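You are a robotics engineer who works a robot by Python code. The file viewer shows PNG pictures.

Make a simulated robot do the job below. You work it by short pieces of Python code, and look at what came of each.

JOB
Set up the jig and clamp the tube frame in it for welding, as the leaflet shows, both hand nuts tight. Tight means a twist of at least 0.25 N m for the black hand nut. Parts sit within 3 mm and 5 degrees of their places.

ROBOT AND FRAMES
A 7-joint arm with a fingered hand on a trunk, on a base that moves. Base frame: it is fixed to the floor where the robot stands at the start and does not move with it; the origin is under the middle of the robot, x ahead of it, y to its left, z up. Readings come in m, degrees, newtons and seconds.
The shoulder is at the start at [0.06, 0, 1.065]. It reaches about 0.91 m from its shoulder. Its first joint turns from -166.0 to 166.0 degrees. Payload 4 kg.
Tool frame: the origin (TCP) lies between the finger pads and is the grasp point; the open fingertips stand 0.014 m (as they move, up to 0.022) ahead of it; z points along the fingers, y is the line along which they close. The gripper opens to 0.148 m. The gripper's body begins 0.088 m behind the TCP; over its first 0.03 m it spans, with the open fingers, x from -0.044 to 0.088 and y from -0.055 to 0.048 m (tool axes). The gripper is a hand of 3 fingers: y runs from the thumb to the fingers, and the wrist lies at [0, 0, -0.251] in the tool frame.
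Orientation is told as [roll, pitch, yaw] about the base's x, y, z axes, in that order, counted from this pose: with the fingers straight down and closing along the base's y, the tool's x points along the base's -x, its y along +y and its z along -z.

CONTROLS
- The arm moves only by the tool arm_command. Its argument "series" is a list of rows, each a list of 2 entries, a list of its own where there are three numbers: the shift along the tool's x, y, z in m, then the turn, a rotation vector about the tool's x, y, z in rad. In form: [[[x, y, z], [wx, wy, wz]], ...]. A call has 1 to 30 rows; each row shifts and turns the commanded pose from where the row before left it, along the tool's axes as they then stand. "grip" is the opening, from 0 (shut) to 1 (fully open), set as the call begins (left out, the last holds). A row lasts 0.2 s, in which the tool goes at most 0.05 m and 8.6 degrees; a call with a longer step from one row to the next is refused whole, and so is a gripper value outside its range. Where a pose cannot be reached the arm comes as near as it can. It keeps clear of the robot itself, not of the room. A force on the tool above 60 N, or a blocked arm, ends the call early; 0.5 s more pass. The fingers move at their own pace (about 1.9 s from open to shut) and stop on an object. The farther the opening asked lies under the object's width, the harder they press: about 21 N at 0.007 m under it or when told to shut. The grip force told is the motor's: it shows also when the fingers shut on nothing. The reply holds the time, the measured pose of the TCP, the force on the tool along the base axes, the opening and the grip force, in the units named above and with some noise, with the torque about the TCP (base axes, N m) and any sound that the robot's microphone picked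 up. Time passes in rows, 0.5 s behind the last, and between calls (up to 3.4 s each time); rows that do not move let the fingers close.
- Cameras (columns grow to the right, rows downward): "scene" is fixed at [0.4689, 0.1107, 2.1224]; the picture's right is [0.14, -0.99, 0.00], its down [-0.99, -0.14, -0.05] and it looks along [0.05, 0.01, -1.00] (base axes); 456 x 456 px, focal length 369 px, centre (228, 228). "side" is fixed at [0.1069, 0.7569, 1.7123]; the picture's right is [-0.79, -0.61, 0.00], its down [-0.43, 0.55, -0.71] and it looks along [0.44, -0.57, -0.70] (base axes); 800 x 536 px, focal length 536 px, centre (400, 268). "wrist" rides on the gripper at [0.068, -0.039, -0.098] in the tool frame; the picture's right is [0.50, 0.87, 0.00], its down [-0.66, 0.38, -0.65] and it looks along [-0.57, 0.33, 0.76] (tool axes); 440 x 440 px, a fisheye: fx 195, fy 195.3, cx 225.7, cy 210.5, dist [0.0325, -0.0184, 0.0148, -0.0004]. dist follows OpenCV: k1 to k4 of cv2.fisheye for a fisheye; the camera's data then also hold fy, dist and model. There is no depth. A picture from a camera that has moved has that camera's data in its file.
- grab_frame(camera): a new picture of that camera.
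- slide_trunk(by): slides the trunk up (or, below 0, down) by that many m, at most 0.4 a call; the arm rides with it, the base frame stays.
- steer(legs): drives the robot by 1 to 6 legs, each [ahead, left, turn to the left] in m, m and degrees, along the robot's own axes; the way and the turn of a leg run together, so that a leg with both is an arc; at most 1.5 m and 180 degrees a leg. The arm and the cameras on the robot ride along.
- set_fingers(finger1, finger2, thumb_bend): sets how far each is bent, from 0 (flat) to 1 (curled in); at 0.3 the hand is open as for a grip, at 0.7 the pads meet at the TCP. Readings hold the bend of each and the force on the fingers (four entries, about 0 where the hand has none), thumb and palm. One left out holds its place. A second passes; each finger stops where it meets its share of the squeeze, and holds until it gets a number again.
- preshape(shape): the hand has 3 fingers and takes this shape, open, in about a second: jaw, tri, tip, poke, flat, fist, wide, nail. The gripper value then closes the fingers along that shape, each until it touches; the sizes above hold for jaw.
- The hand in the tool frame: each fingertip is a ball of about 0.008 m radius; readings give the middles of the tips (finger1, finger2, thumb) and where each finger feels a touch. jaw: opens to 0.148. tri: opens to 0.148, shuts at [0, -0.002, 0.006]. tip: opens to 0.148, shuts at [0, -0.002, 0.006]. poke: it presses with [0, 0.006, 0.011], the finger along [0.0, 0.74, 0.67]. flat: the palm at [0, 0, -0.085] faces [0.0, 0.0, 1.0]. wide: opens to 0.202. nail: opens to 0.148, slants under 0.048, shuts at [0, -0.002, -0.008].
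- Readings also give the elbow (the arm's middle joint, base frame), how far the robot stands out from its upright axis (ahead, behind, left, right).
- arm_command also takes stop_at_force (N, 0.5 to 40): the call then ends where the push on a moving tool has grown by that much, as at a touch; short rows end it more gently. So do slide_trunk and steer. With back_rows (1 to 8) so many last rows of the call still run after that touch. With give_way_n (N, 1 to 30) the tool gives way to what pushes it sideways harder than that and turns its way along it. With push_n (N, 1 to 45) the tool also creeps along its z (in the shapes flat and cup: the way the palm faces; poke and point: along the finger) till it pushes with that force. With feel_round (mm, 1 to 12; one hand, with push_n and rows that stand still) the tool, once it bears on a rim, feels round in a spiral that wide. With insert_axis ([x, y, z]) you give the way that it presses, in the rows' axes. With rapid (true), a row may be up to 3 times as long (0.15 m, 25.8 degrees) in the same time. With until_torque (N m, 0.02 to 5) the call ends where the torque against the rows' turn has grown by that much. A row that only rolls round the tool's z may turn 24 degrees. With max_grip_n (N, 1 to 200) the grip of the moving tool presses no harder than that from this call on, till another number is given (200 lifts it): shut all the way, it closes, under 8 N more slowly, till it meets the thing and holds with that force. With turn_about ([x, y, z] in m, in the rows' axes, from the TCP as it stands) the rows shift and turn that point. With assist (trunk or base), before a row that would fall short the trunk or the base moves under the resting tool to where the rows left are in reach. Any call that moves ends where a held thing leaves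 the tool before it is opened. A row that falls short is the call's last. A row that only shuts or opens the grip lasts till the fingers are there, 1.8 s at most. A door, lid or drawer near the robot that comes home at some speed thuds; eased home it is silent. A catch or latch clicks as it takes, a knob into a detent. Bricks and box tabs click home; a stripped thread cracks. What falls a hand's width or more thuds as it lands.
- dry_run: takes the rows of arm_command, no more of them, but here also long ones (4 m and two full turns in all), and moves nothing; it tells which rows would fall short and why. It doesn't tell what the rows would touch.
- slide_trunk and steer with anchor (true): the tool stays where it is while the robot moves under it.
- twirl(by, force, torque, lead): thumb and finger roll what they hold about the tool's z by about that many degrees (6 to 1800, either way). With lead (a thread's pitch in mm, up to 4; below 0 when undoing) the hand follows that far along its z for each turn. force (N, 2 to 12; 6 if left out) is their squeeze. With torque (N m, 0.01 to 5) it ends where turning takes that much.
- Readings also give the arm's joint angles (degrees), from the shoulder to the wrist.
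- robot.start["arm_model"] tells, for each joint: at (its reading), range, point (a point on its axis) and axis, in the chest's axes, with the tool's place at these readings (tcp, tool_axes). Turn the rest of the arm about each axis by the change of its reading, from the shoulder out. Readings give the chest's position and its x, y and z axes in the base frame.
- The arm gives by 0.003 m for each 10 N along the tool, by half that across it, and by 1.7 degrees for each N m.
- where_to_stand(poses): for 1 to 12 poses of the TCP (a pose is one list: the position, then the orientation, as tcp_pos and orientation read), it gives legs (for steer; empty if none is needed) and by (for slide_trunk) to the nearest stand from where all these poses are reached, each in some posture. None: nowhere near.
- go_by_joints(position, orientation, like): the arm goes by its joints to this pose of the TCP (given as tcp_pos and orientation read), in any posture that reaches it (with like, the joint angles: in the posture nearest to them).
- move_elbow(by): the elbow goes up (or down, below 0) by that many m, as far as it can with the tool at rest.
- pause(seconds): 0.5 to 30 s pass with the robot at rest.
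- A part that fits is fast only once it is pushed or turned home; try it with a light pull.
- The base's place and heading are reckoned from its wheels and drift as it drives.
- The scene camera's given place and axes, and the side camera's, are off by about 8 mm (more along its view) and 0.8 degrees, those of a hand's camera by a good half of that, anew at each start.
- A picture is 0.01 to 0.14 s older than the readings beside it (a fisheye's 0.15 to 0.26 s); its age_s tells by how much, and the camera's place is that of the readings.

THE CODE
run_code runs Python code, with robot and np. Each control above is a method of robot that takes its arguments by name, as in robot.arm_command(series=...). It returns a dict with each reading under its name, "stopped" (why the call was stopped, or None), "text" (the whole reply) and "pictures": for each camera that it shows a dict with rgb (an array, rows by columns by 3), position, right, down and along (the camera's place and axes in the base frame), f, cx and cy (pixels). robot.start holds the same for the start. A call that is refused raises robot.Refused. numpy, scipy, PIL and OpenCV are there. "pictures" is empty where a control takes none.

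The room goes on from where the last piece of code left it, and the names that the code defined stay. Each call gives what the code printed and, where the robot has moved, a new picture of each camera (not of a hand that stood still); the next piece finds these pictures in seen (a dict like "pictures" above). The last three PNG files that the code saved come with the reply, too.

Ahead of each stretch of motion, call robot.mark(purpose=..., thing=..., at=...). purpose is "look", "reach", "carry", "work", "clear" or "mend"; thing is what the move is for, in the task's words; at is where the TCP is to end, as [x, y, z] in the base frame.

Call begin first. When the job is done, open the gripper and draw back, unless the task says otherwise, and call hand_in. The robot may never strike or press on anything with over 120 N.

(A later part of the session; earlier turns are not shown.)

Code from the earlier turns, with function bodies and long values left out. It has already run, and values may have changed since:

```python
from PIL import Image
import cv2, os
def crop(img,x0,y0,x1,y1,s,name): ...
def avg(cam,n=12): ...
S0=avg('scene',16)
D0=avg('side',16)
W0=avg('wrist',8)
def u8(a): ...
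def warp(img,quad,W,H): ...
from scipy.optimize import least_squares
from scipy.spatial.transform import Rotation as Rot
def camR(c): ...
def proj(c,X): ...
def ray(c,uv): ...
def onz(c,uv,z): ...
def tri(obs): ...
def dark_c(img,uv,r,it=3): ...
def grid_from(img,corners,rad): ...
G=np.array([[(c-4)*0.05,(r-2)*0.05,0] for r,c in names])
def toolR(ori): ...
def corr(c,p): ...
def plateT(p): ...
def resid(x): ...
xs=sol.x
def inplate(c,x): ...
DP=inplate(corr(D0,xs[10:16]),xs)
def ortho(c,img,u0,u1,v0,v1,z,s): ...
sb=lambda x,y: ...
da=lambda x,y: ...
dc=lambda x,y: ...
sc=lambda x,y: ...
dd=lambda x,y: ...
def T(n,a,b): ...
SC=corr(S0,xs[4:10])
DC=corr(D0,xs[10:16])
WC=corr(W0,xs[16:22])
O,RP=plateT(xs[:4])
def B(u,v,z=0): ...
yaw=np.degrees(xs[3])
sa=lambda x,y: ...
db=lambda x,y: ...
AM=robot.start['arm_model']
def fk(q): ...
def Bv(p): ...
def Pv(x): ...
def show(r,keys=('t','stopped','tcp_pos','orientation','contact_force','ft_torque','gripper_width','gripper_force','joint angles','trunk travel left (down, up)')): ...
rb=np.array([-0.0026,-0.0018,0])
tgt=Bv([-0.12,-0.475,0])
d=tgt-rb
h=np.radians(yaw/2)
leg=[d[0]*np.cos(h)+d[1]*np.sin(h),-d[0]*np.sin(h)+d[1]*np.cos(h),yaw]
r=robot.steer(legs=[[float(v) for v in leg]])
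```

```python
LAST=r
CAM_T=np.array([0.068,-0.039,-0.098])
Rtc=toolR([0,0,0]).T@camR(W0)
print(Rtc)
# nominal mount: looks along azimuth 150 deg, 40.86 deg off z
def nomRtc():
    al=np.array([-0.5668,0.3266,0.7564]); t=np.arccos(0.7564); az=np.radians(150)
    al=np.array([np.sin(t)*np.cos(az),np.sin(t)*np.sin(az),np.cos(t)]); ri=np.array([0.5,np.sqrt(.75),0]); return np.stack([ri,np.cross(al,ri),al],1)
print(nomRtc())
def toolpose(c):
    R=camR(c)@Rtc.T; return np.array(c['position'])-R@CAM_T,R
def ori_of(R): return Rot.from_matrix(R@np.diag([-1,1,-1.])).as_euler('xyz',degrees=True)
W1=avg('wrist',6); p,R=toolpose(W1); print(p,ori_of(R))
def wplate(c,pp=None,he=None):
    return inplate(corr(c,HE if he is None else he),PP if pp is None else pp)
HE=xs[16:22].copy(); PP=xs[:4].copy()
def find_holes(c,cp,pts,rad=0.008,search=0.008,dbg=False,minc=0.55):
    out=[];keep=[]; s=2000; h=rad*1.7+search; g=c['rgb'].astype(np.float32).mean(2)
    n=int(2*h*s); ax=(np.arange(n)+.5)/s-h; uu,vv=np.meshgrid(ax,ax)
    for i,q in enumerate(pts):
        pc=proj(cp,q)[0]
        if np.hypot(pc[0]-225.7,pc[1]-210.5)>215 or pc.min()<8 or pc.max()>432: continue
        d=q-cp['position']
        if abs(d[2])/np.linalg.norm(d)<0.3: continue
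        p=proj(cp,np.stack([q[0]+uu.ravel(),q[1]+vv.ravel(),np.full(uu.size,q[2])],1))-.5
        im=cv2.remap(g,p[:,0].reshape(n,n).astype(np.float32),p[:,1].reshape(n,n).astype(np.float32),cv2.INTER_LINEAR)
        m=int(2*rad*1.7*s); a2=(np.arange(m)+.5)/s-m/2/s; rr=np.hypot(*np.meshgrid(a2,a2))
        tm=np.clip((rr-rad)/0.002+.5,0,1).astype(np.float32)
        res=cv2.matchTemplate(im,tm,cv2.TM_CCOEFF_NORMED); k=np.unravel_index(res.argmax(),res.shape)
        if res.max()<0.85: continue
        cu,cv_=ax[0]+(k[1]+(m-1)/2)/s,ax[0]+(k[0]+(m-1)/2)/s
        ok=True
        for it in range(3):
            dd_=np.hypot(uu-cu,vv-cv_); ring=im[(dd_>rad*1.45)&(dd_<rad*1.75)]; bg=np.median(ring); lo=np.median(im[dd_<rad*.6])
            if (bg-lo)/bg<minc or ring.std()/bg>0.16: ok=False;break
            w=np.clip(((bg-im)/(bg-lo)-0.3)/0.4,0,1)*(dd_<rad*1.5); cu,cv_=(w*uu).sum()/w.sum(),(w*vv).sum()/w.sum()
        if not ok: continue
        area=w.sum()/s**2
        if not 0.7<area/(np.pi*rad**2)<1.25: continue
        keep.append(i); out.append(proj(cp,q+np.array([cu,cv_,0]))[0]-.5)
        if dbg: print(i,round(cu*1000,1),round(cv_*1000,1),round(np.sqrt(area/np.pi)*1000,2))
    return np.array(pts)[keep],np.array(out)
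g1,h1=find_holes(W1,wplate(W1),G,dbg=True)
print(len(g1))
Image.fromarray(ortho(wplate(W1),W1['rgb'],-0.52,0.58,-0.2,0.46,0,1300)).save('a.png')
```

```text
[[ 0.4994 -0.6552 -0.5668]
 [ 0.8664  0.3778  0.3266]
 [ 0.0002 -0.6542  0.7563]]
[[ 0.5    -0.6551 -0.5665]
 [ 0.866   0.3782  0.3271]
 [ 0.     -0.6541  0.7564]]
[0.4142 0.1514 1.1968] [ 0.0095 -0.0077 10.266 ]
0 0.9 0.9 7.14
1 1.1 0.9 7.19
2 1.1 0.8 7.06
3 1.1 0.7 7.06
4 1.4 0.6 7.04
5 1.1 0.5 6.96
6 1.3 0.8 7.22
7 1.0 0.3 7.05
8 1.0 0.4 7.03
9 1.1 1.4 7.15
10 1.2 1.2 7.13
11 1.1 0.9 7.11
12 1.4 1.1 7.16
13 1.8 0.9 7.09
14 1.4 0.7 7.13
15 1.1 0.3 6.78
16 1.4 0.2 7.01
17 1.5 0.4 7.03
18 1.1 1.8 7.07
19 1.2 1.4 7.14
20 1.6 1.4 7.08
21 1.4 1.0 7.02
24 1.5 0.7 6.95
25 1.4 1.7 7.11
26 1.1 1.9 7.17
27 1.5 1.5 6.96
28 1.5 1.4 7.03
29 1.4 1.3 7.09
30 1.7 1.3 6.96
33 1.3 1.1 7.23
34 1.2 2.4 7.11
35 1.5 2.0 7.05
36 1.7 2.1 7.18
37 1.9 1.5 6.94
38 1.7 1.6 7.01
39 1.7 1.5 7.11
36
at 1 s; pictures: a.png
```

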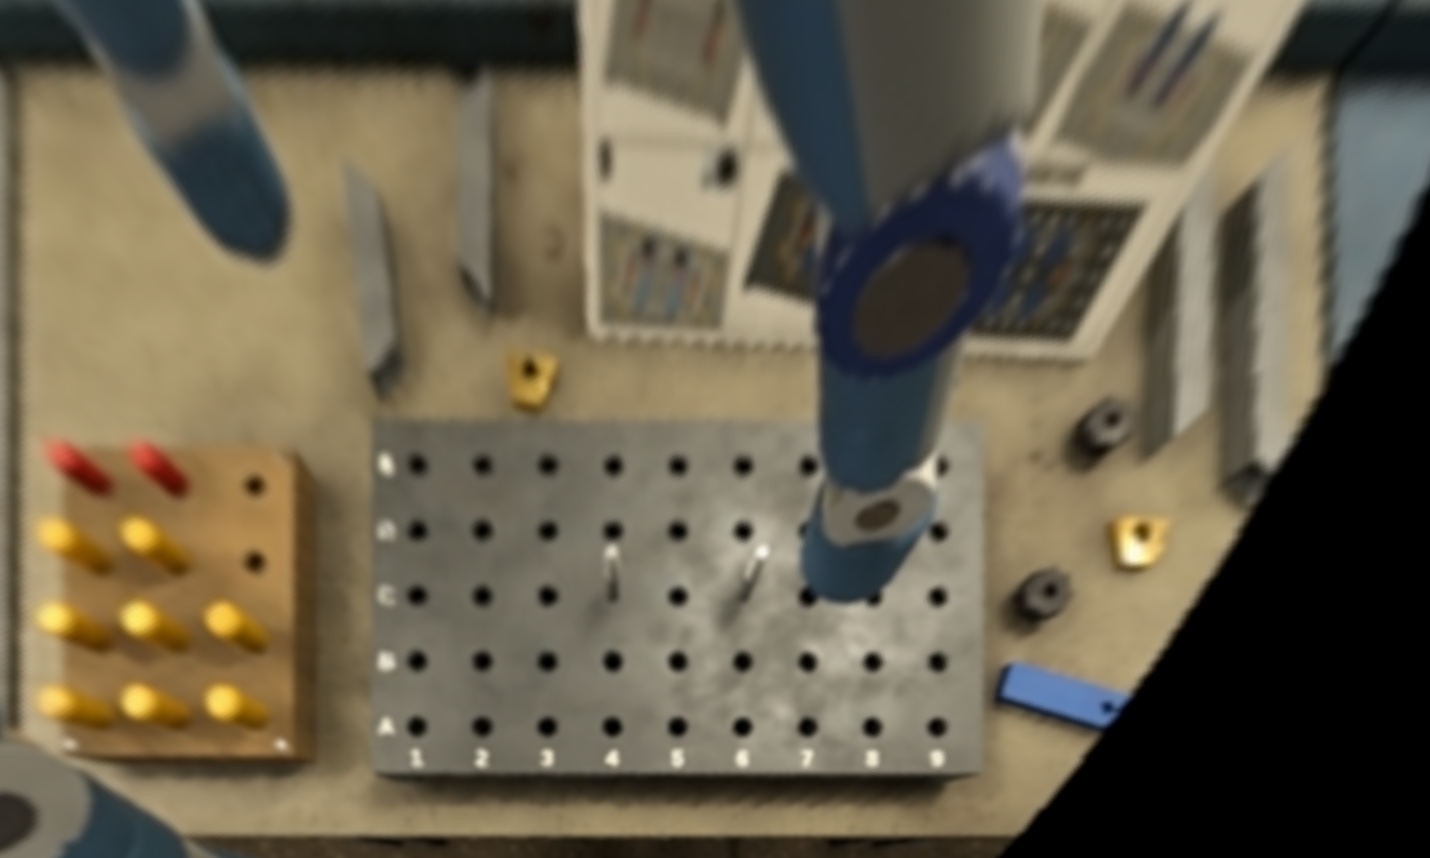

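```python
R0=np.diag([-1,1,-1.]); Rpl=np.array([[0,-1,0],[1,0,0],[0,0,1.]])  # base-like axes -> plate axes
def Rq(q):   # q = u,v,z,psi,lean_u,lean_v -> tool axes in the plate frame
    return Rot.from_rotvec(np.radians([q[4],q[5],0])).as_matrix()@Rot.from_euler('z',q[3],degrees=True).as_matrix()@Rpl@R0
def q_of(p,R,psi_hint):
    Rp=RP.T@R; z=Rp[:,2]; ax=np.cross([0,0,-1.],z); s=np.linalg.norm(ax); rv=ax/(s+1e-12)*np.arcsin(min(s,1))
    M=Rot.from_rotvec(-rv).as_matrix()@Rp@R0.T@Rpl.T; psi=np.degrees(np.arctan2(M[1,0],M[0,0]))
    psi+=360*np.round((psi_hint-psi)/360)
    return np.r_[Pv(p),psi,np.degrees(rv[:2])]
PSI=0.
def now():
    global PSI
    c=robot.grab_frame(camera='wrist')['pictures']['wrist']; q=q_of(*toolpose(c),PSI); PSI=q[3]; return q
def full(w,prev):
    q=np.array(prev,float).copy()
    for i,v in enumerate(w):
        if v is not None: q[i]=v
    return q
SCL=np.array([1,1,1,0.045/8,0.045/8,0.045/8])
def path(q0,wps,blend=0.04,vmax=0.045,acc=0.012,vend=None):
    Q=[np.array(q0,float)]
    for w in wps: Q.append(full(w,Q[-1]))
    ln=lambda d:max(np.linalg.norm(d[:3]),np.linalg.norm(d[3:]*SCL[3:]))
    bl=blend if hasattr(blend,'__len__') else [blend]*len(Q)
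    pts=[Q[0]]
    for i in range(1,len(Q)-1):
        a,b=Q[i-1]-Q[i],Q[i+1]-Q[i]; la,lb=ln(a),ln(b)
        if la<1e-6 or lb<1e-6: pts.append(Q[i]); continue
        A=Q[i]+a*min(bl[i-1]/la,0.5 if i>1 else 0.9); C=Q[i]+b*min(bl[i-1]/lb,0.5 if i<len(Q)-2 else 0.9)
        for t in np.linspace(0,1,15): pts.append((1-t)**2*A+2*t*(1-t)*Q[i]+t*t*C)
    pts.append(Q[-1]); pts=np.array(pts)
    s=np.r_[0,np.cumsum([ln(d) for d in np.diff(pts,axis=0)])]; L=s[-1]
    a2=acc if vend is None else vend
    n=1
    while True:
        k=np.arange(n); v=np.minimum(np.minimum(acc*(k+1),a2*(n-k)),vmax)
        if v.sum()>=L-1e-9: break
        n+=1
    ss=np.cumsum(v)*L/v.sum()
    return np.array([np.interp(ss,s,pts[:,j]) for j in range(6)]).T
def rows_of(q0,qs):
    rows=[]; pq=np.array(q0)
    for q in qs:
        Ra,Rb=Rq(pq),Rq(q); rows.append([[float(x) for x in Ra.T@(q[:3]-pq[:3])],[float(x) for x in Rot.from_matrix(Ra.T@Rb).as_rotvec()]]); pq=q
    return rows
Z=[[0.,0.,0.],[0.,0.,0.]]
def rep(r,tgt=None):
    global LAST,PSI
    LAST=r
    if tgt is not None: PSI=tgt[3]
    q=now(); F=RP.T@np.array(r['contact_force']); Tq=RP.T@np.array(r['ft_torque'])
    print('t',r['t'],'stop:',r['stopped'],'| q',np.round(q[:3]*1000,1),np.round(q[3:],2),'' if tgt is None else '| err %s %s'%(np.round((q-tgt)[:3]*1000,1),np.round((q-tgt)[3:],2)))
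    print('   F',np.round(F,1),'T',np.round(Tq,2),'w',r['gripper_width'],'gf',r['gripper_force'],'ff',r['finger forces'],'J',r['joint angles'],'trunk',r['trunk travel left (down, up)'][1])
    known=('t:','tcp_pos','orientation','contact_force','ft_torque','gripper_','shape','bend','finger forces','fingertips','joint angles','elbow','trunk travel','robot x','stands out','chest ')
    ex=[l for l in r['text'].split('\n') if not l.startswith(known)]
    if ex: print('   ',ex)
    return q
def go(wps,blend=0.04,vmax=0.045,acc=0.012,vend=None,q0=None,dry=False,still=0,**kw):
    q0=now() if q0 is None else q0
    qs=path(q0,wps,blend,vmax,acc,vend); rows=rows_of(q0,qs)+[Z]*still
    if dry:
        print(len(rows),robot.dry_run(series=rows)['text']); return
    assert len(rows)<=30,len(rows)
    r=robot.arm_command(series=rows,**kw); return rep(r,qs[-1])
def mark(p,t,w): robot.mark(purpose=p,thing=t,at=[float(x) for x in Bv(w[:3])])
print(now())
RACK={'y%d%d'%(i,j):np.array([-0.4495+0.06*j,-0.0897+0.06*i]) for i in range(4) for j in range(3)}
w=[*RACK['y02'],0.065,-90,0,0]
go([[-0.30,-0.10,0.13,-85,0,0],w],dry=True)
mark('reach','stop for A3',w)
q=go([[-0.31,-0.095,0.13,-85,0,0],w],grip=0.30)
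print(LAST['fingertips'],LAST['bend'])
```

```text
[-0.0809 -0.1507  0.2979 -0.0275  0.0077  0.0095]
15 every row is in reach
fingertips at the last pose, as now bent (base frame): [[0.457, 0.486, 0.957], [0.482, 0.346, 0.957], [0.349, 0.394, 0.958]]
t 4.8 stop: None | q [-331.5  -89.2   63.7] [-90.02  -0.08   0.16] | err [-2.   0.5 -1.3] [-0.02 -0.08  0.16]
   F [ 1.   0.8 -0.1] T [ 0.01 -0.01  0.01] w 0.0449 gf 0.1 ff [0.0, 0.1, 0.0, 0.0, 0.0, 0.0] J [-11.6, 13.6, 23.8, 115.7, -6.7, 52.0, 39.0] trunk 0.09
    ["joints allow a turn about the tool's z of: [140.0, -260.0]"]
[[0.0264, 0.0145, 0.0061], [-0.026, 0.0157, 0.0052], [-0.0003, -0.0304, 0.0057]] [0.58, 0.58, 0.58]
at 5 s; pictures: scene, wrist, side
```

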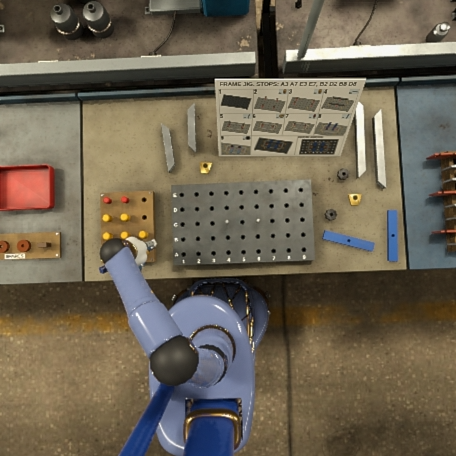

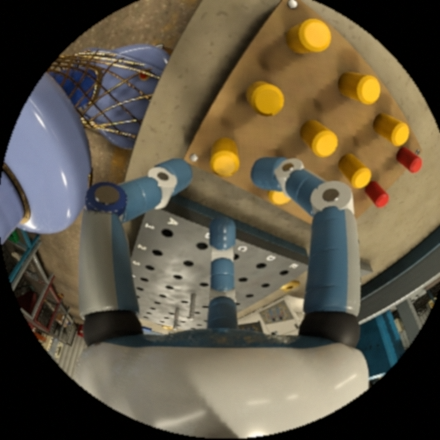

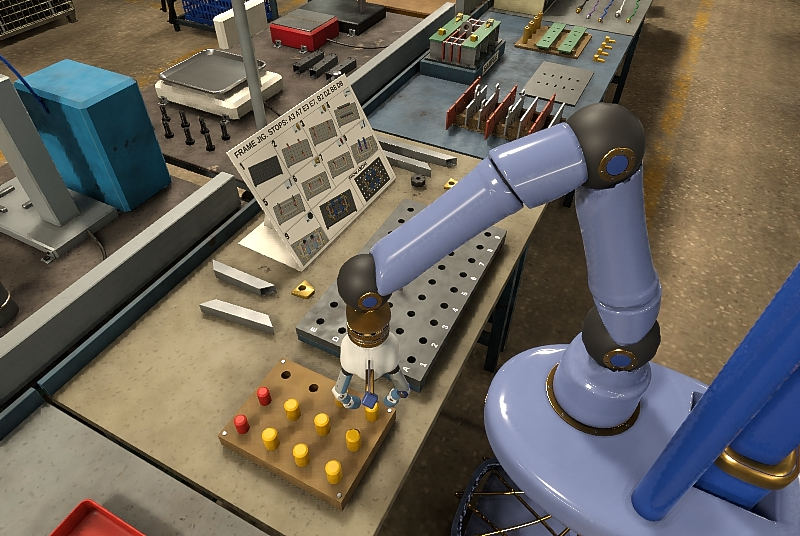

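```python
W2=avg('wrist',6)
crop(u8(W2['rgb']),60,0,440,340,4,'a.png')
def wtool(he=None):
    c=dict(W0); c['position']=CAM_T.copy(); c['right'],c['down'],c['along']=Rtc[:,0],Rtc[:,1],Rtc[:,2]
    return corr(c,HE if he is None else he)
WT=wtool()
def on_plane(c,uv,n,d):
    r_=ray(c,uv)[0]; t=(d-n@c['position'])/(n@r_); return c['position']+t*r_
for nm,uv in [('DIP',(165.5,175.5)),('PIP',(107,196)),('DIP0',(96.5,150)),('PIP0',(84.5,194))]:
    print(nm,on_plane(WT,uv,np.array([1,0,0.]),0.009))
print(proj(WT,np.array(LAST['fingertips'])))
g2,h2=find_holes(W2,wplate(W2),G,rad=0.0075,dbg=True)
Image.fromarray(ortho(wplate(W2),W2['rgb'],-0.5,-0.05,-0.16,0.14,0.0245,3000)).save('b.png')
D2=avg('side',4); crop(u8(D2['rgb']),310,290,430,460,8,'c.png')
```

```text
DIP [ 0.009  -0.0409 -0.0111]
PIP [ 0.009  -0.0602 -0.0413]
DIP0 [ 0.009  -0.0808 -0.0146]
PIP0 [ 0.009  -0.0689 -0.0453]
[[264.6879 177.9258]
 [225.1457 229.7701]
 [182.2209 179.6731]]
0 -10.3 -2.8 7.26
25 -9.2 -4.4 7.17
26 -10.1 -4.9 7.12
34 -9.0 -4.8 7.06
35 -9.7 -5.2 7.16
36 -10.0 -5.3 7.45
at 5 s; pictures: a.png, b.png, c.png
```

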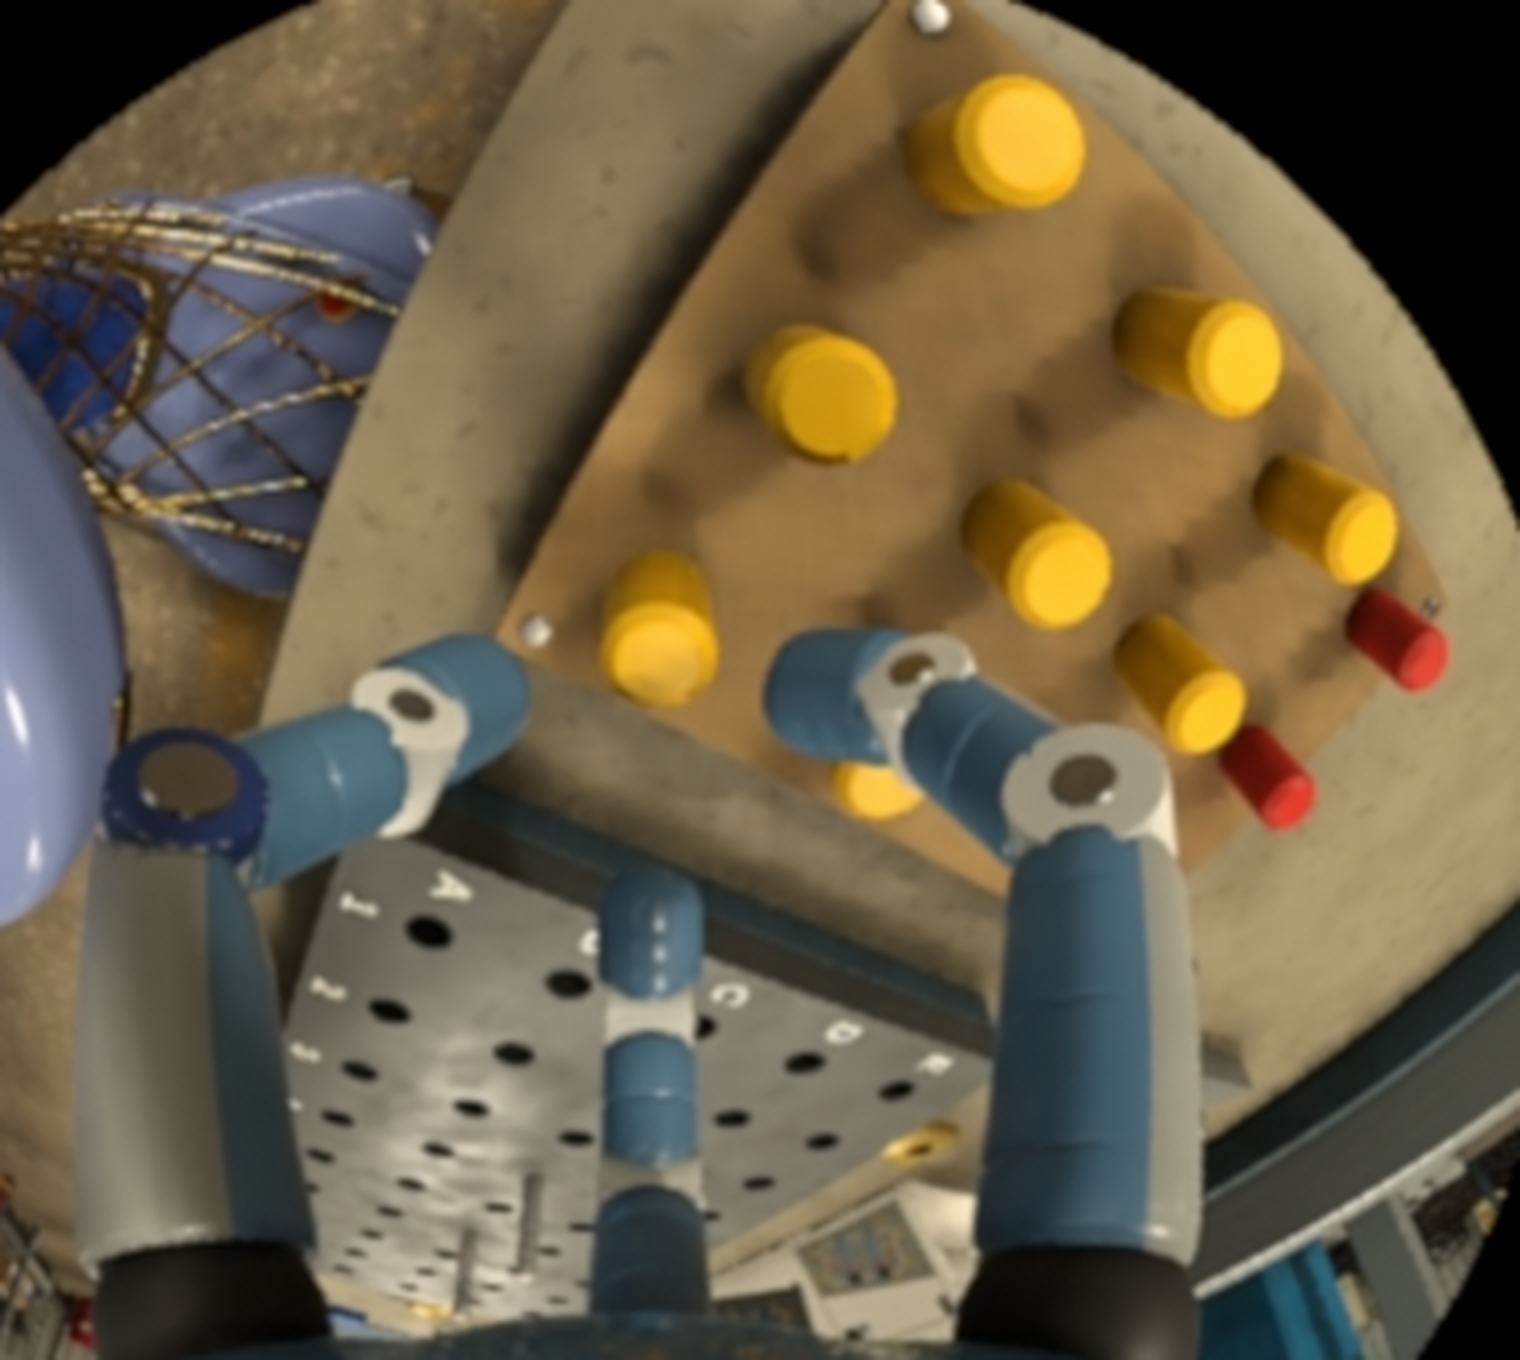

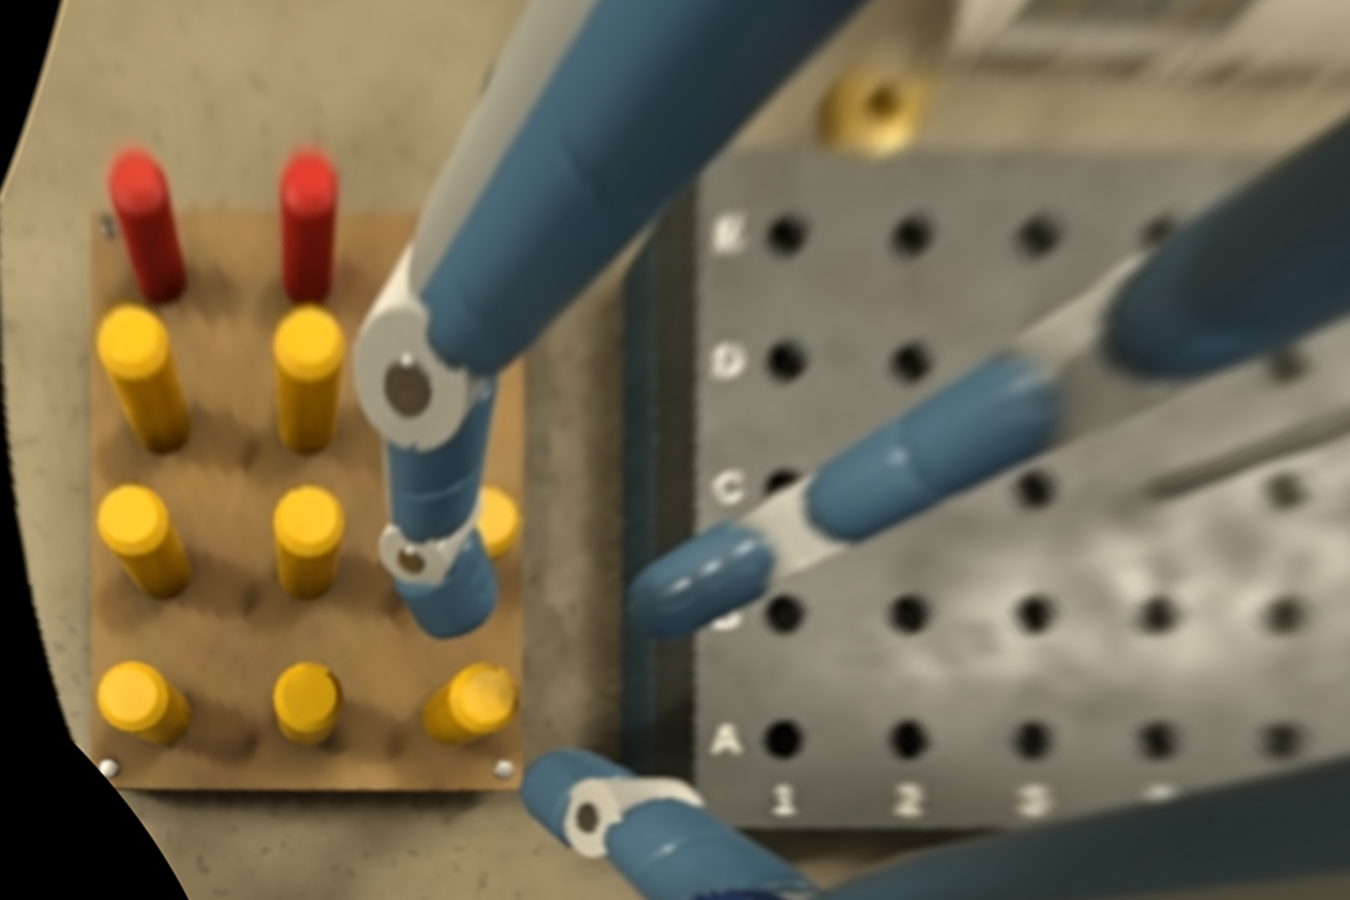

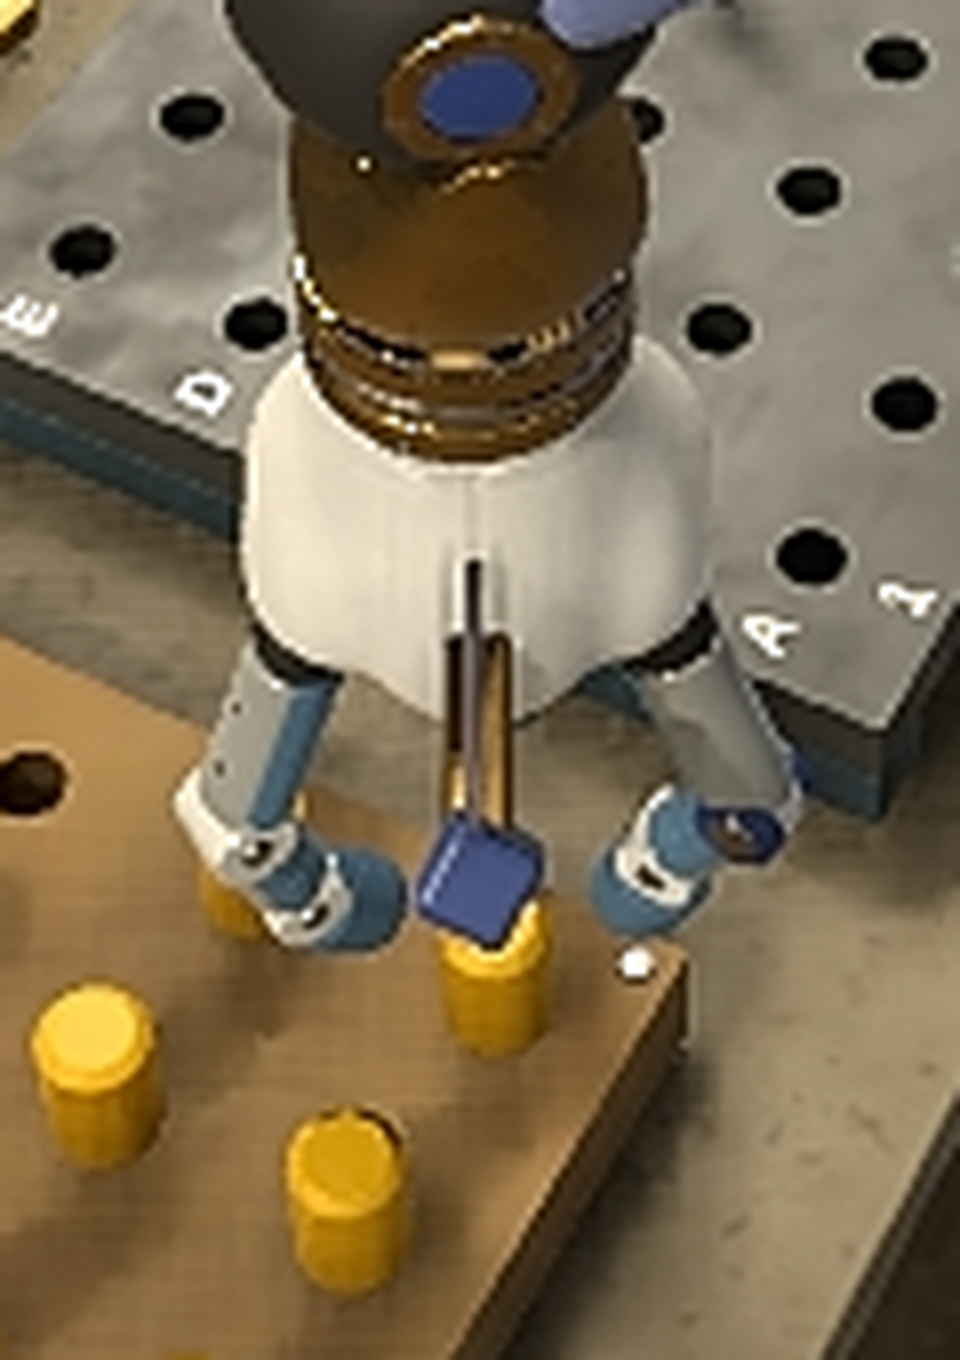

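```python
def fit_circle(pts):
    pts=np.array(pts); A=np.c_[2*pts,np.ones(len(pts))]; s=np.linalg.lstsq(A,(pts**2).sum(1),rcond=None)[0]
    return s[:2],np.sqrt(s[2]+s[0]**2+s[1]**2)
VIEWS=[]   # (stand, cam, plate points, pixels)
g0,h0=find_holes(W0,wplate(W0),G,rad=0.0073); VIEWS.append((0,W0,g0,h0)); VIEWS.append((1,W1,g1,h1))
pp=PP.copy(); pp[:3]+=RP@np.array([-0.009,-0.004,0])
g2,h2=find_holes(W2,wplate(W2,pp),G,rad=0.0073,dbg=True,minc=0.45); VIEWS.append((1,W2,g2,h2))
a4=lambda x,y:np.array([60+x/4-.5,y/4-.5])
tops={'y00':a4(1024,138),'y01':a4(833,402),'y02':a4(660,661),'y10':a4(1240,358),'y11':a4(1060,578),'y20':a4(1364,540),'y21':a4(1208,713)}
gt=np.array([[*RACK[k],0.0245] for k in tops]); ht=np.array(list(tops.values()))
TIPS=[(np.array([[0.0262,0.0151,0.0057],[-0.0262,0.0151,0.0057],[0,-0.0303,0.0057]]),np.array([a4(825,692),a4(651,920),a4(470,692)])),
      (np.array([[0.071,0.041,0.006],[-0.071,0.041,0.006],[0,-0.082,0.006]]),np.array([[1017/3-.5,423/3-.5],[668/3-.5,797/3-.5],[315/3-.5,428/3-.5]]))]
def ba(use_tips=True,use_tops=True,verbose=True):
    ns=max(v[0] for v in VIEWS)+1
    def un(x): return x[:6],[np.r_[x[7+3*i:9+3*i],x[6],x[9+3*i]] for i in range(ns)],x[7+3*ns:]
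    def f(x,parts=False):
        he,pps,rest=un(x); r=[]
        for s,c,g,h in VIEWS: r.append((proj(wplate(c,pps[s],he),g)-(h+.5)).ravel()/0.25)
        if use_tops: r.append((proj(wplate(W2,pps[1],he),gt+rest[:3])-(ht+.5)).ravel()/0.7)
        if use_tips:
            for g,h in TIPS: r.append((proj(wtool(he),g)-(h+.5)).ravel()/1.0)
        r.append(he/np.array([.005,.005,.007,.01,.01,.01])); r.append(rest[:3]/np.array([.0005,.0005,.001]))
        for i in range(1,ns): r.append((pps[i]-pps[i-1])/np.array([.005,.005,1,.01]))
        return r if parts else np.concatenate(r)
    x=np.r_[HE,PP[2],np.tile([PP[0],PP[1],PP[3]],ns),0,0,0]
    s=least_squares(f,x,loss='soft_l1',x_scale=0.001); he,pps,rest=un(s.x)
    if verbose:
        print('he',he*1000,'rest',rest*1000); print(np.array(pps)); print('rms',[round(float(np.sqrt(np.mean(p**2))),2) for p in f(s.x,True)])
        print('sd',np.sqrt(np.diag(np.linalg.inv(s.jac.T@s.jac)))[:13]*1000)
    return he,pps
ba(False,False);ba(False,True); he,pps=ba(True,True)
```

```text
0 -1.3 1.2 7.24
1 -2.2 0.9 6.95
2 -3.4 0.7 6.89
3 -4.0 0.6 6.92
9 -0.9 0.5 7.3
10 -1.7 0.8 7.19
11 -2.0 0.6 6.99
12 -4.4 -0.2 7.17
13 -3.5 -0.3 7.03
14 -5.6 -0.6 7.45
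20 -2.4 -0.7 6.93
21 -4.1 -1.7 7.03
25 -0.2 -0.4 7.15
26 -1.1 -0.9 7.07
34 0.0 -0.8 7.01
35 -0.7 -1.2 7.14
36 -1.0 -1.4 7.33
he [ 4.524   2.6423  4.7574 -3.3957  8.8994  2.7074] rest [0. 0. 0.]
[[0.5802 0.1076 0.8964 0.1839]
 [0.5804 0.1062 0.8964 0.1802]]
rms [0.35, 0.61, 1.3, 0.65, 0.0, 0.23]
sd [ 2.5969  4.8173  5.599   1.4119  6.6071  7.5673  7.3939  0.6433  1.0935 10.0179  1.6865  0.4892  9.9845]
he [ 4.1919  2.568   4.6062 -2.627   9.2905  3.2014] rest [ 1.2946  0.1242 -1.0659]
[[0.58   0.1073 0.896  0.1836]
 [0.5802 0.1058 0.896  0.1801]]
rms [0.38, 0.65, 1.21, 0.51, 0.64, 1.62, 0.23]
sd [ 2.6186  4.7632  5.5351  1.3857  6.6618  7.6429  7.3105  0.6389  1.0999 10.1164  1.7045  0.4789 10.0766]
he [ 0.182   1.9291  5.1378 -1.9271 19.1376 -6.2658] rest [ 1.0343  0.0363 -0.7206]
[[0.579  0.1085 0.8948 0.1966]
 [0.5822 0.106  0.8948 0.1936]]
rms [0.42, 0.65, 1.26, 0.5, 1.57, 1.95, 0.89, 1.27, 0.44]
sd [0.7053 0.5007 0.7843 1.3213 1.8965 2.8761 0.9437 0.3471 0.5428 3.6356 0.7057 0.4066 3.2919]
at 5 s; pictures: none, as the robot has not moved
```

```python
def setcal(he,pp):
    global HE,PP,O,RP
    HE=np.array(he); PP=np.array(pp); O,RP=plateT(PP)
for a in [(False,False),(False,True),(True,True)]:
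    he,pps=ba(*a,verbose=False); setcal(he,pps[1]); print(now(), onz(wplate(W2),tops['y02']+.5,0.0245))
    print('  side tips',proj(DP,np.array([Pv(toolpose(W2)[0]+toolpose(W2)[1]@t) for t in TIPS[0][0]]))*8-np.array([310*8,290*8]))
    print('  start tips',proj(DP,np.array([plateT(pps[0])[1].T@(toolpose(W0)[0]+toolpose(W0)[1]@t-plateT(pps[0])[0]) for t in TIPS[1][0]])).tolist())
crop(u8(D0['rgb']),520,110,660,220,10,'a.png')
```

```text
[ -0.3248  -0.0938   0.0662 -90.0537  -0.0753   0.1619] [[-0.3282 -0.0893  0.0245]]
  side tips [[387.4228 886.4903]
 [515.2837 691.1431]
 [649.1174 876.2144]]
  start tips [[618.4067539462415, 197.36939465451013], [538.5807912089514, 166.72670513165036], [606.1540088959958, 150.1451150113867]]
[ -0.3251  -0.0936   0.0666 -90.0478  -0.0753   0.1619] [[-0.3284 -0.0894  0.0245]]
  side tips [[385.559  886.3004]
 [513.5286 690.8569]
 [647.3865 875.9965]]
  start tips [[618.2952841729056, 197.16342408452732], [538.4413652033311, 166.53716281189975], [606.0250746509871, 149.94561704276188]]
[ -0.3266  -0.0912   0.0678 -90.8215  -0.0731   0.1629] [[-0.3286 -0.0894  0.0245]]
  side tips [[370.092  882.4862]
 [501.7059 688.3689]
 [632.2637 875.265 ]]
  start tips [[617.9963282697763, 197.58518001719636], [538.4327812908876, 166.3663263600934], [606.7844793881588, 150.27118187412586]]
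at 5 s; pictures: a.png
```

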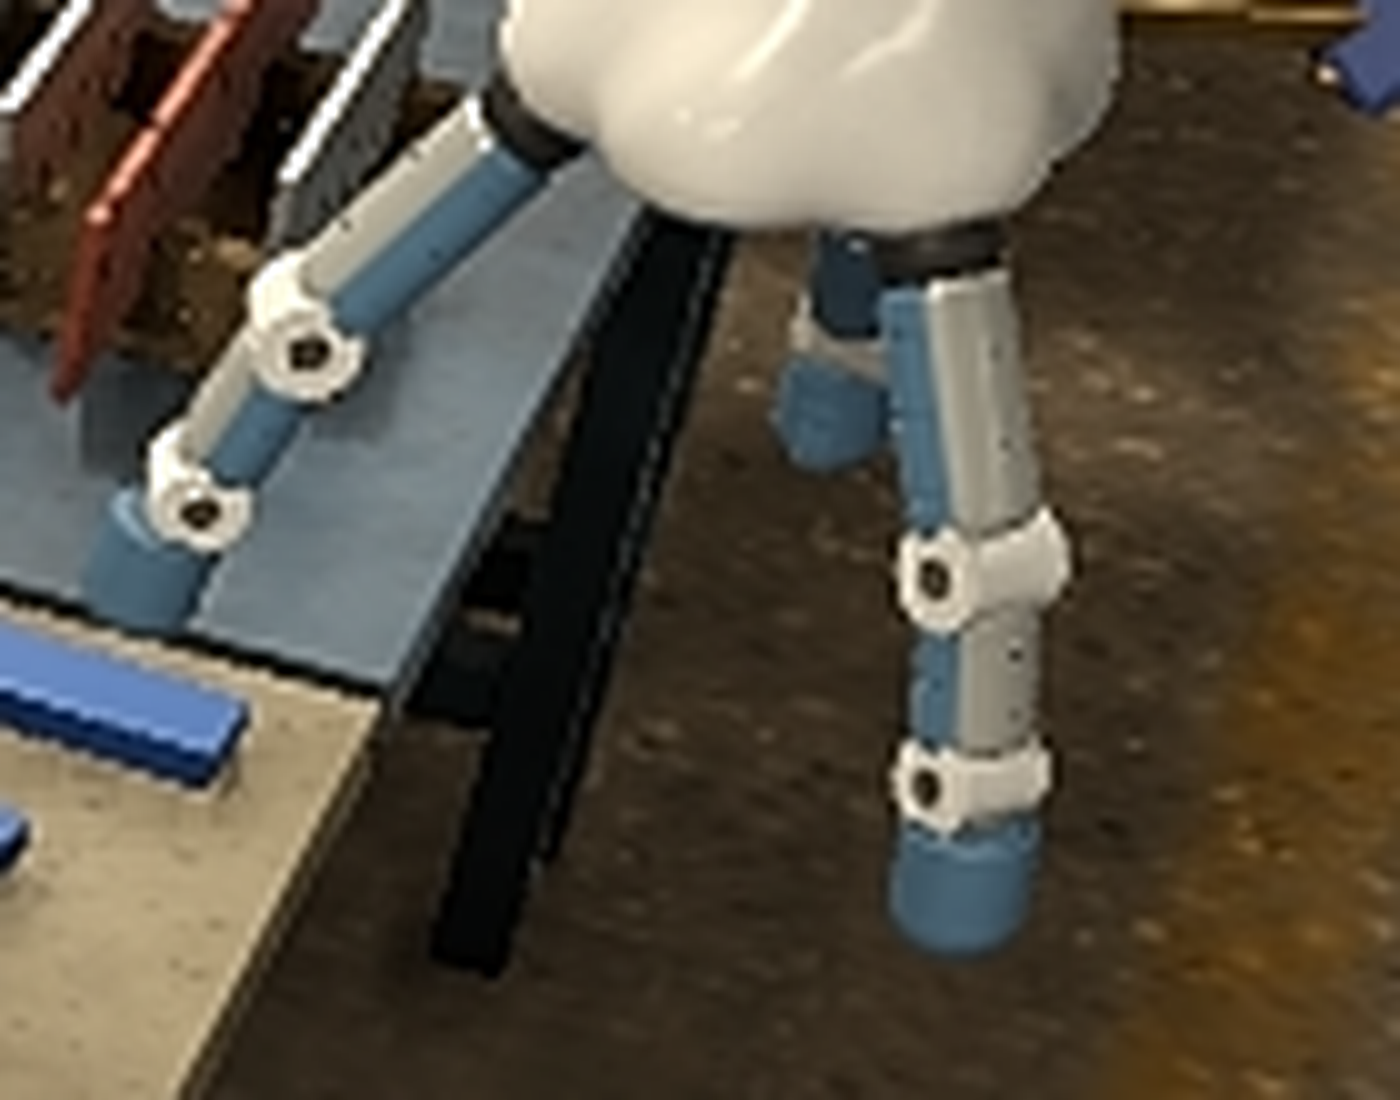

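```python
RACK={k:v+np.array([0.0005,0.0]) for k,v in RACK.items()}
w=[*RACK['y02'],0.018,-90,0,0]
mark('reach','stop for A3',w)
q=go([w],vmax=0.02,acc=0.008,vend=0.005)
def grip(g,n=1,**kw):
    r=robot.arm_command(series=[Z]*n,grip=g,**kw); q=rep(r); t=np.array(r['fingertips']); print('   tips',np.round(t*1000,1).tolist()); return q
q=grip(0.0,max_grip_n=20)
```

```text
t 6.2 stop: None | q [-327.1  -89.8   18.7] [-90.35  -0.19  -0.46] | err [ 1.9 -0.1  0.7] [-0.35 -0.19 -0.46]
   F [-0.5 -0.3 -0.4] T [-0.01  0.02  0.  ] w 0.0449 gf 0.1 ff [0.1, 0.0, 0.0, 0.1, 0.1, 0.0] J [-14.0, 19.4, 22.3, 118.4, -10.7, 44.4, 42.3] trunk 0.09
    ["joints allow a turn about the tool's z of: [190.0, -260.0]"]
t 7.7 stop: None | q [-327.3  -90.    18.9] [-90.36  -0.18  -0.43] 
   F [-0.6 -0.8  0.4] T [-0.    0.04  0.02] w 0.019 gf 13.6 ff [10.4, 8.4, 0.0, 0.0, 10.0, 0.0] J [-13.9, 19.4, 22.4, 118.5, -10.6, 44.4, 42.3] trunk 0.09
    ['mean force: [-0.06, -0.03, 0.08]', 'touch: [[0.012, 0.0058, 0.0063], [-0.009, 0.006, 0.0041], [0.0013, -0.0119, 0.0059]]', "joints allow a turn about the tool's z of: [190.0, -260.0]"]
   tips [[15.7, 10.9, 5.6], [-13.7, 7.9, 5.6], [-0.1, -16.9, 6.2]]
at 8 s; pictures: scene, wrist, side
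```

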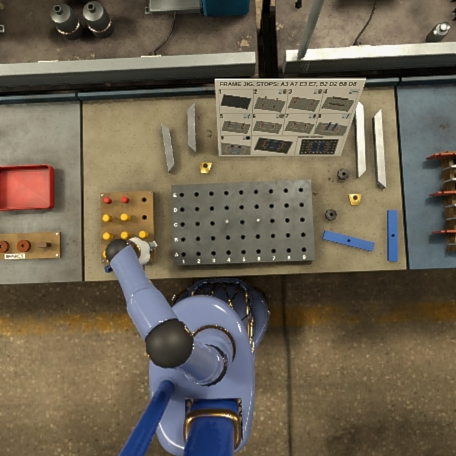

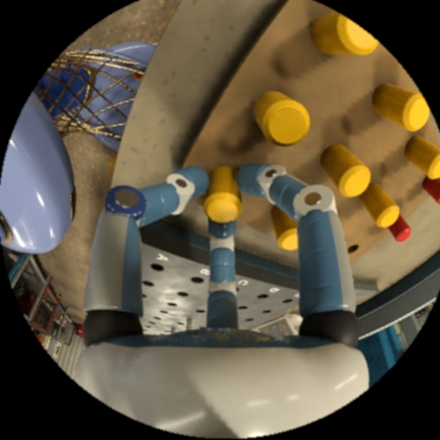

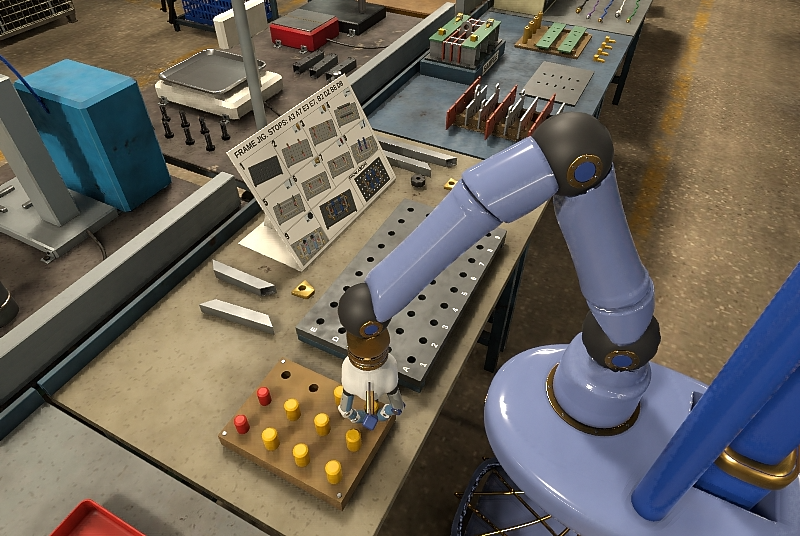

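```python
Oo,RPo=plateT(xs[:4]); w1=[-0.3295,-0.0897,0.065,-90,0,0]
p1,R1=Oo+RPo@np.array(w1[:3]),RPo@Rq(w1); pm,Rm=toolpose(W2); p2,R2=Bv(w[:3]),RP@Rq(w)
CMD=[p1+R1@Rm.T@(p2-pm),R1@Rm.T@R2]
def cmdq(): return q_of(CMD[0],CMD[1],PSI)
def sync():
    c=robot.grab_frame(camera='wrist')['pictures']['wrist']; CMD[0],CMD[1]=toolpose(c)
print(cmdq(),now())
W3=avg('wrist',6)
def go(wps,blend=0.04,vmax=0.045,acc=0.012,vend=None,dry=False,still=0,**kw):
    q0=cmdq()
    qs=path(q0,wps,blend,vmax,acc,vend); rows=rows_of(q0,qs)+[Z]*still
    if dry:
        print(len(rows),robot.dry_run(series=rows)['text']); return
    assert len(rows)<=30,len(rows)
    r=robot.arm_command(series=rows,**kw)
    if r['stopped'] or any(k in kw for k in('push_n','give_way_n')): sync()
    else: CMD[0],CMD[1]=Bv(qs[-1][:3]),RP@Rq(qs[-1])
    return rep(r,qs[-1])
def hole(n): return np.array([(int(n[1])-5)*0.05,('ABCDE'.index(n[0])-2)*0.05])
c0=cmdq(); w=[*hole('A3'),0.068,-90,0,0]
mark('carry','stop for A3',w)
q=go([[None,None,0.095],[*hole('A3'),0.095,-90,0,0],w],blend=[0.03,0.025],acc=0.008)
print(np.array(LAST['fingertips'])*1000)
W4=avg('wrist',6); D4=avg('side',4)
crop(u8(W4['rgb']),130,90,320,280,7,'a.png'); crop(u8(W3['rgb']),130,90,320,280,7,'b.png'); crop(u8(D4['rgb']),370,230,490,370,8,'c.png')
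```

```text
[ -0.3269  -0.0901   0.0193 -89.9801   0.0731  -0.1629] [ -0.3273  -0.09     0.0189 -90.359   -0.1768  -0.4272]
t 10.5 stop: None | q [-102.1  -99.6   67.6] [-89.98  -0.18   0.02] | err [-2.1  0.4 -0.4] [ 0.02 -0.18  0.02]
   F [-0.8 -0.  -1.6] T [-0.01  0.01 -0.01] w 0.0194 gf 20.3 ff [19.7, 15.2, 0.1, 0.0, 18.6, 0.0] J [9.8, 2.7, 7.2, 128.7, -0.4, 48.8, -3.2] trunk 0.09
    ['touch: [[0.0123, 0.0057, 0.0058], [-0.0082, 0.0065, 0.0047], [0.0016, -0.0106, 0.0056]]', "joints allow a turn about the tool's z of: [170.0, -170.0]"]
[[ 15.7  10.9   5.6]
 [-13.1   7.1   5.4]
 [  0.1 -16.4   5. ]]
at 11 s; pictures: scene, wrist, side, a.png, b.png, c.png
```

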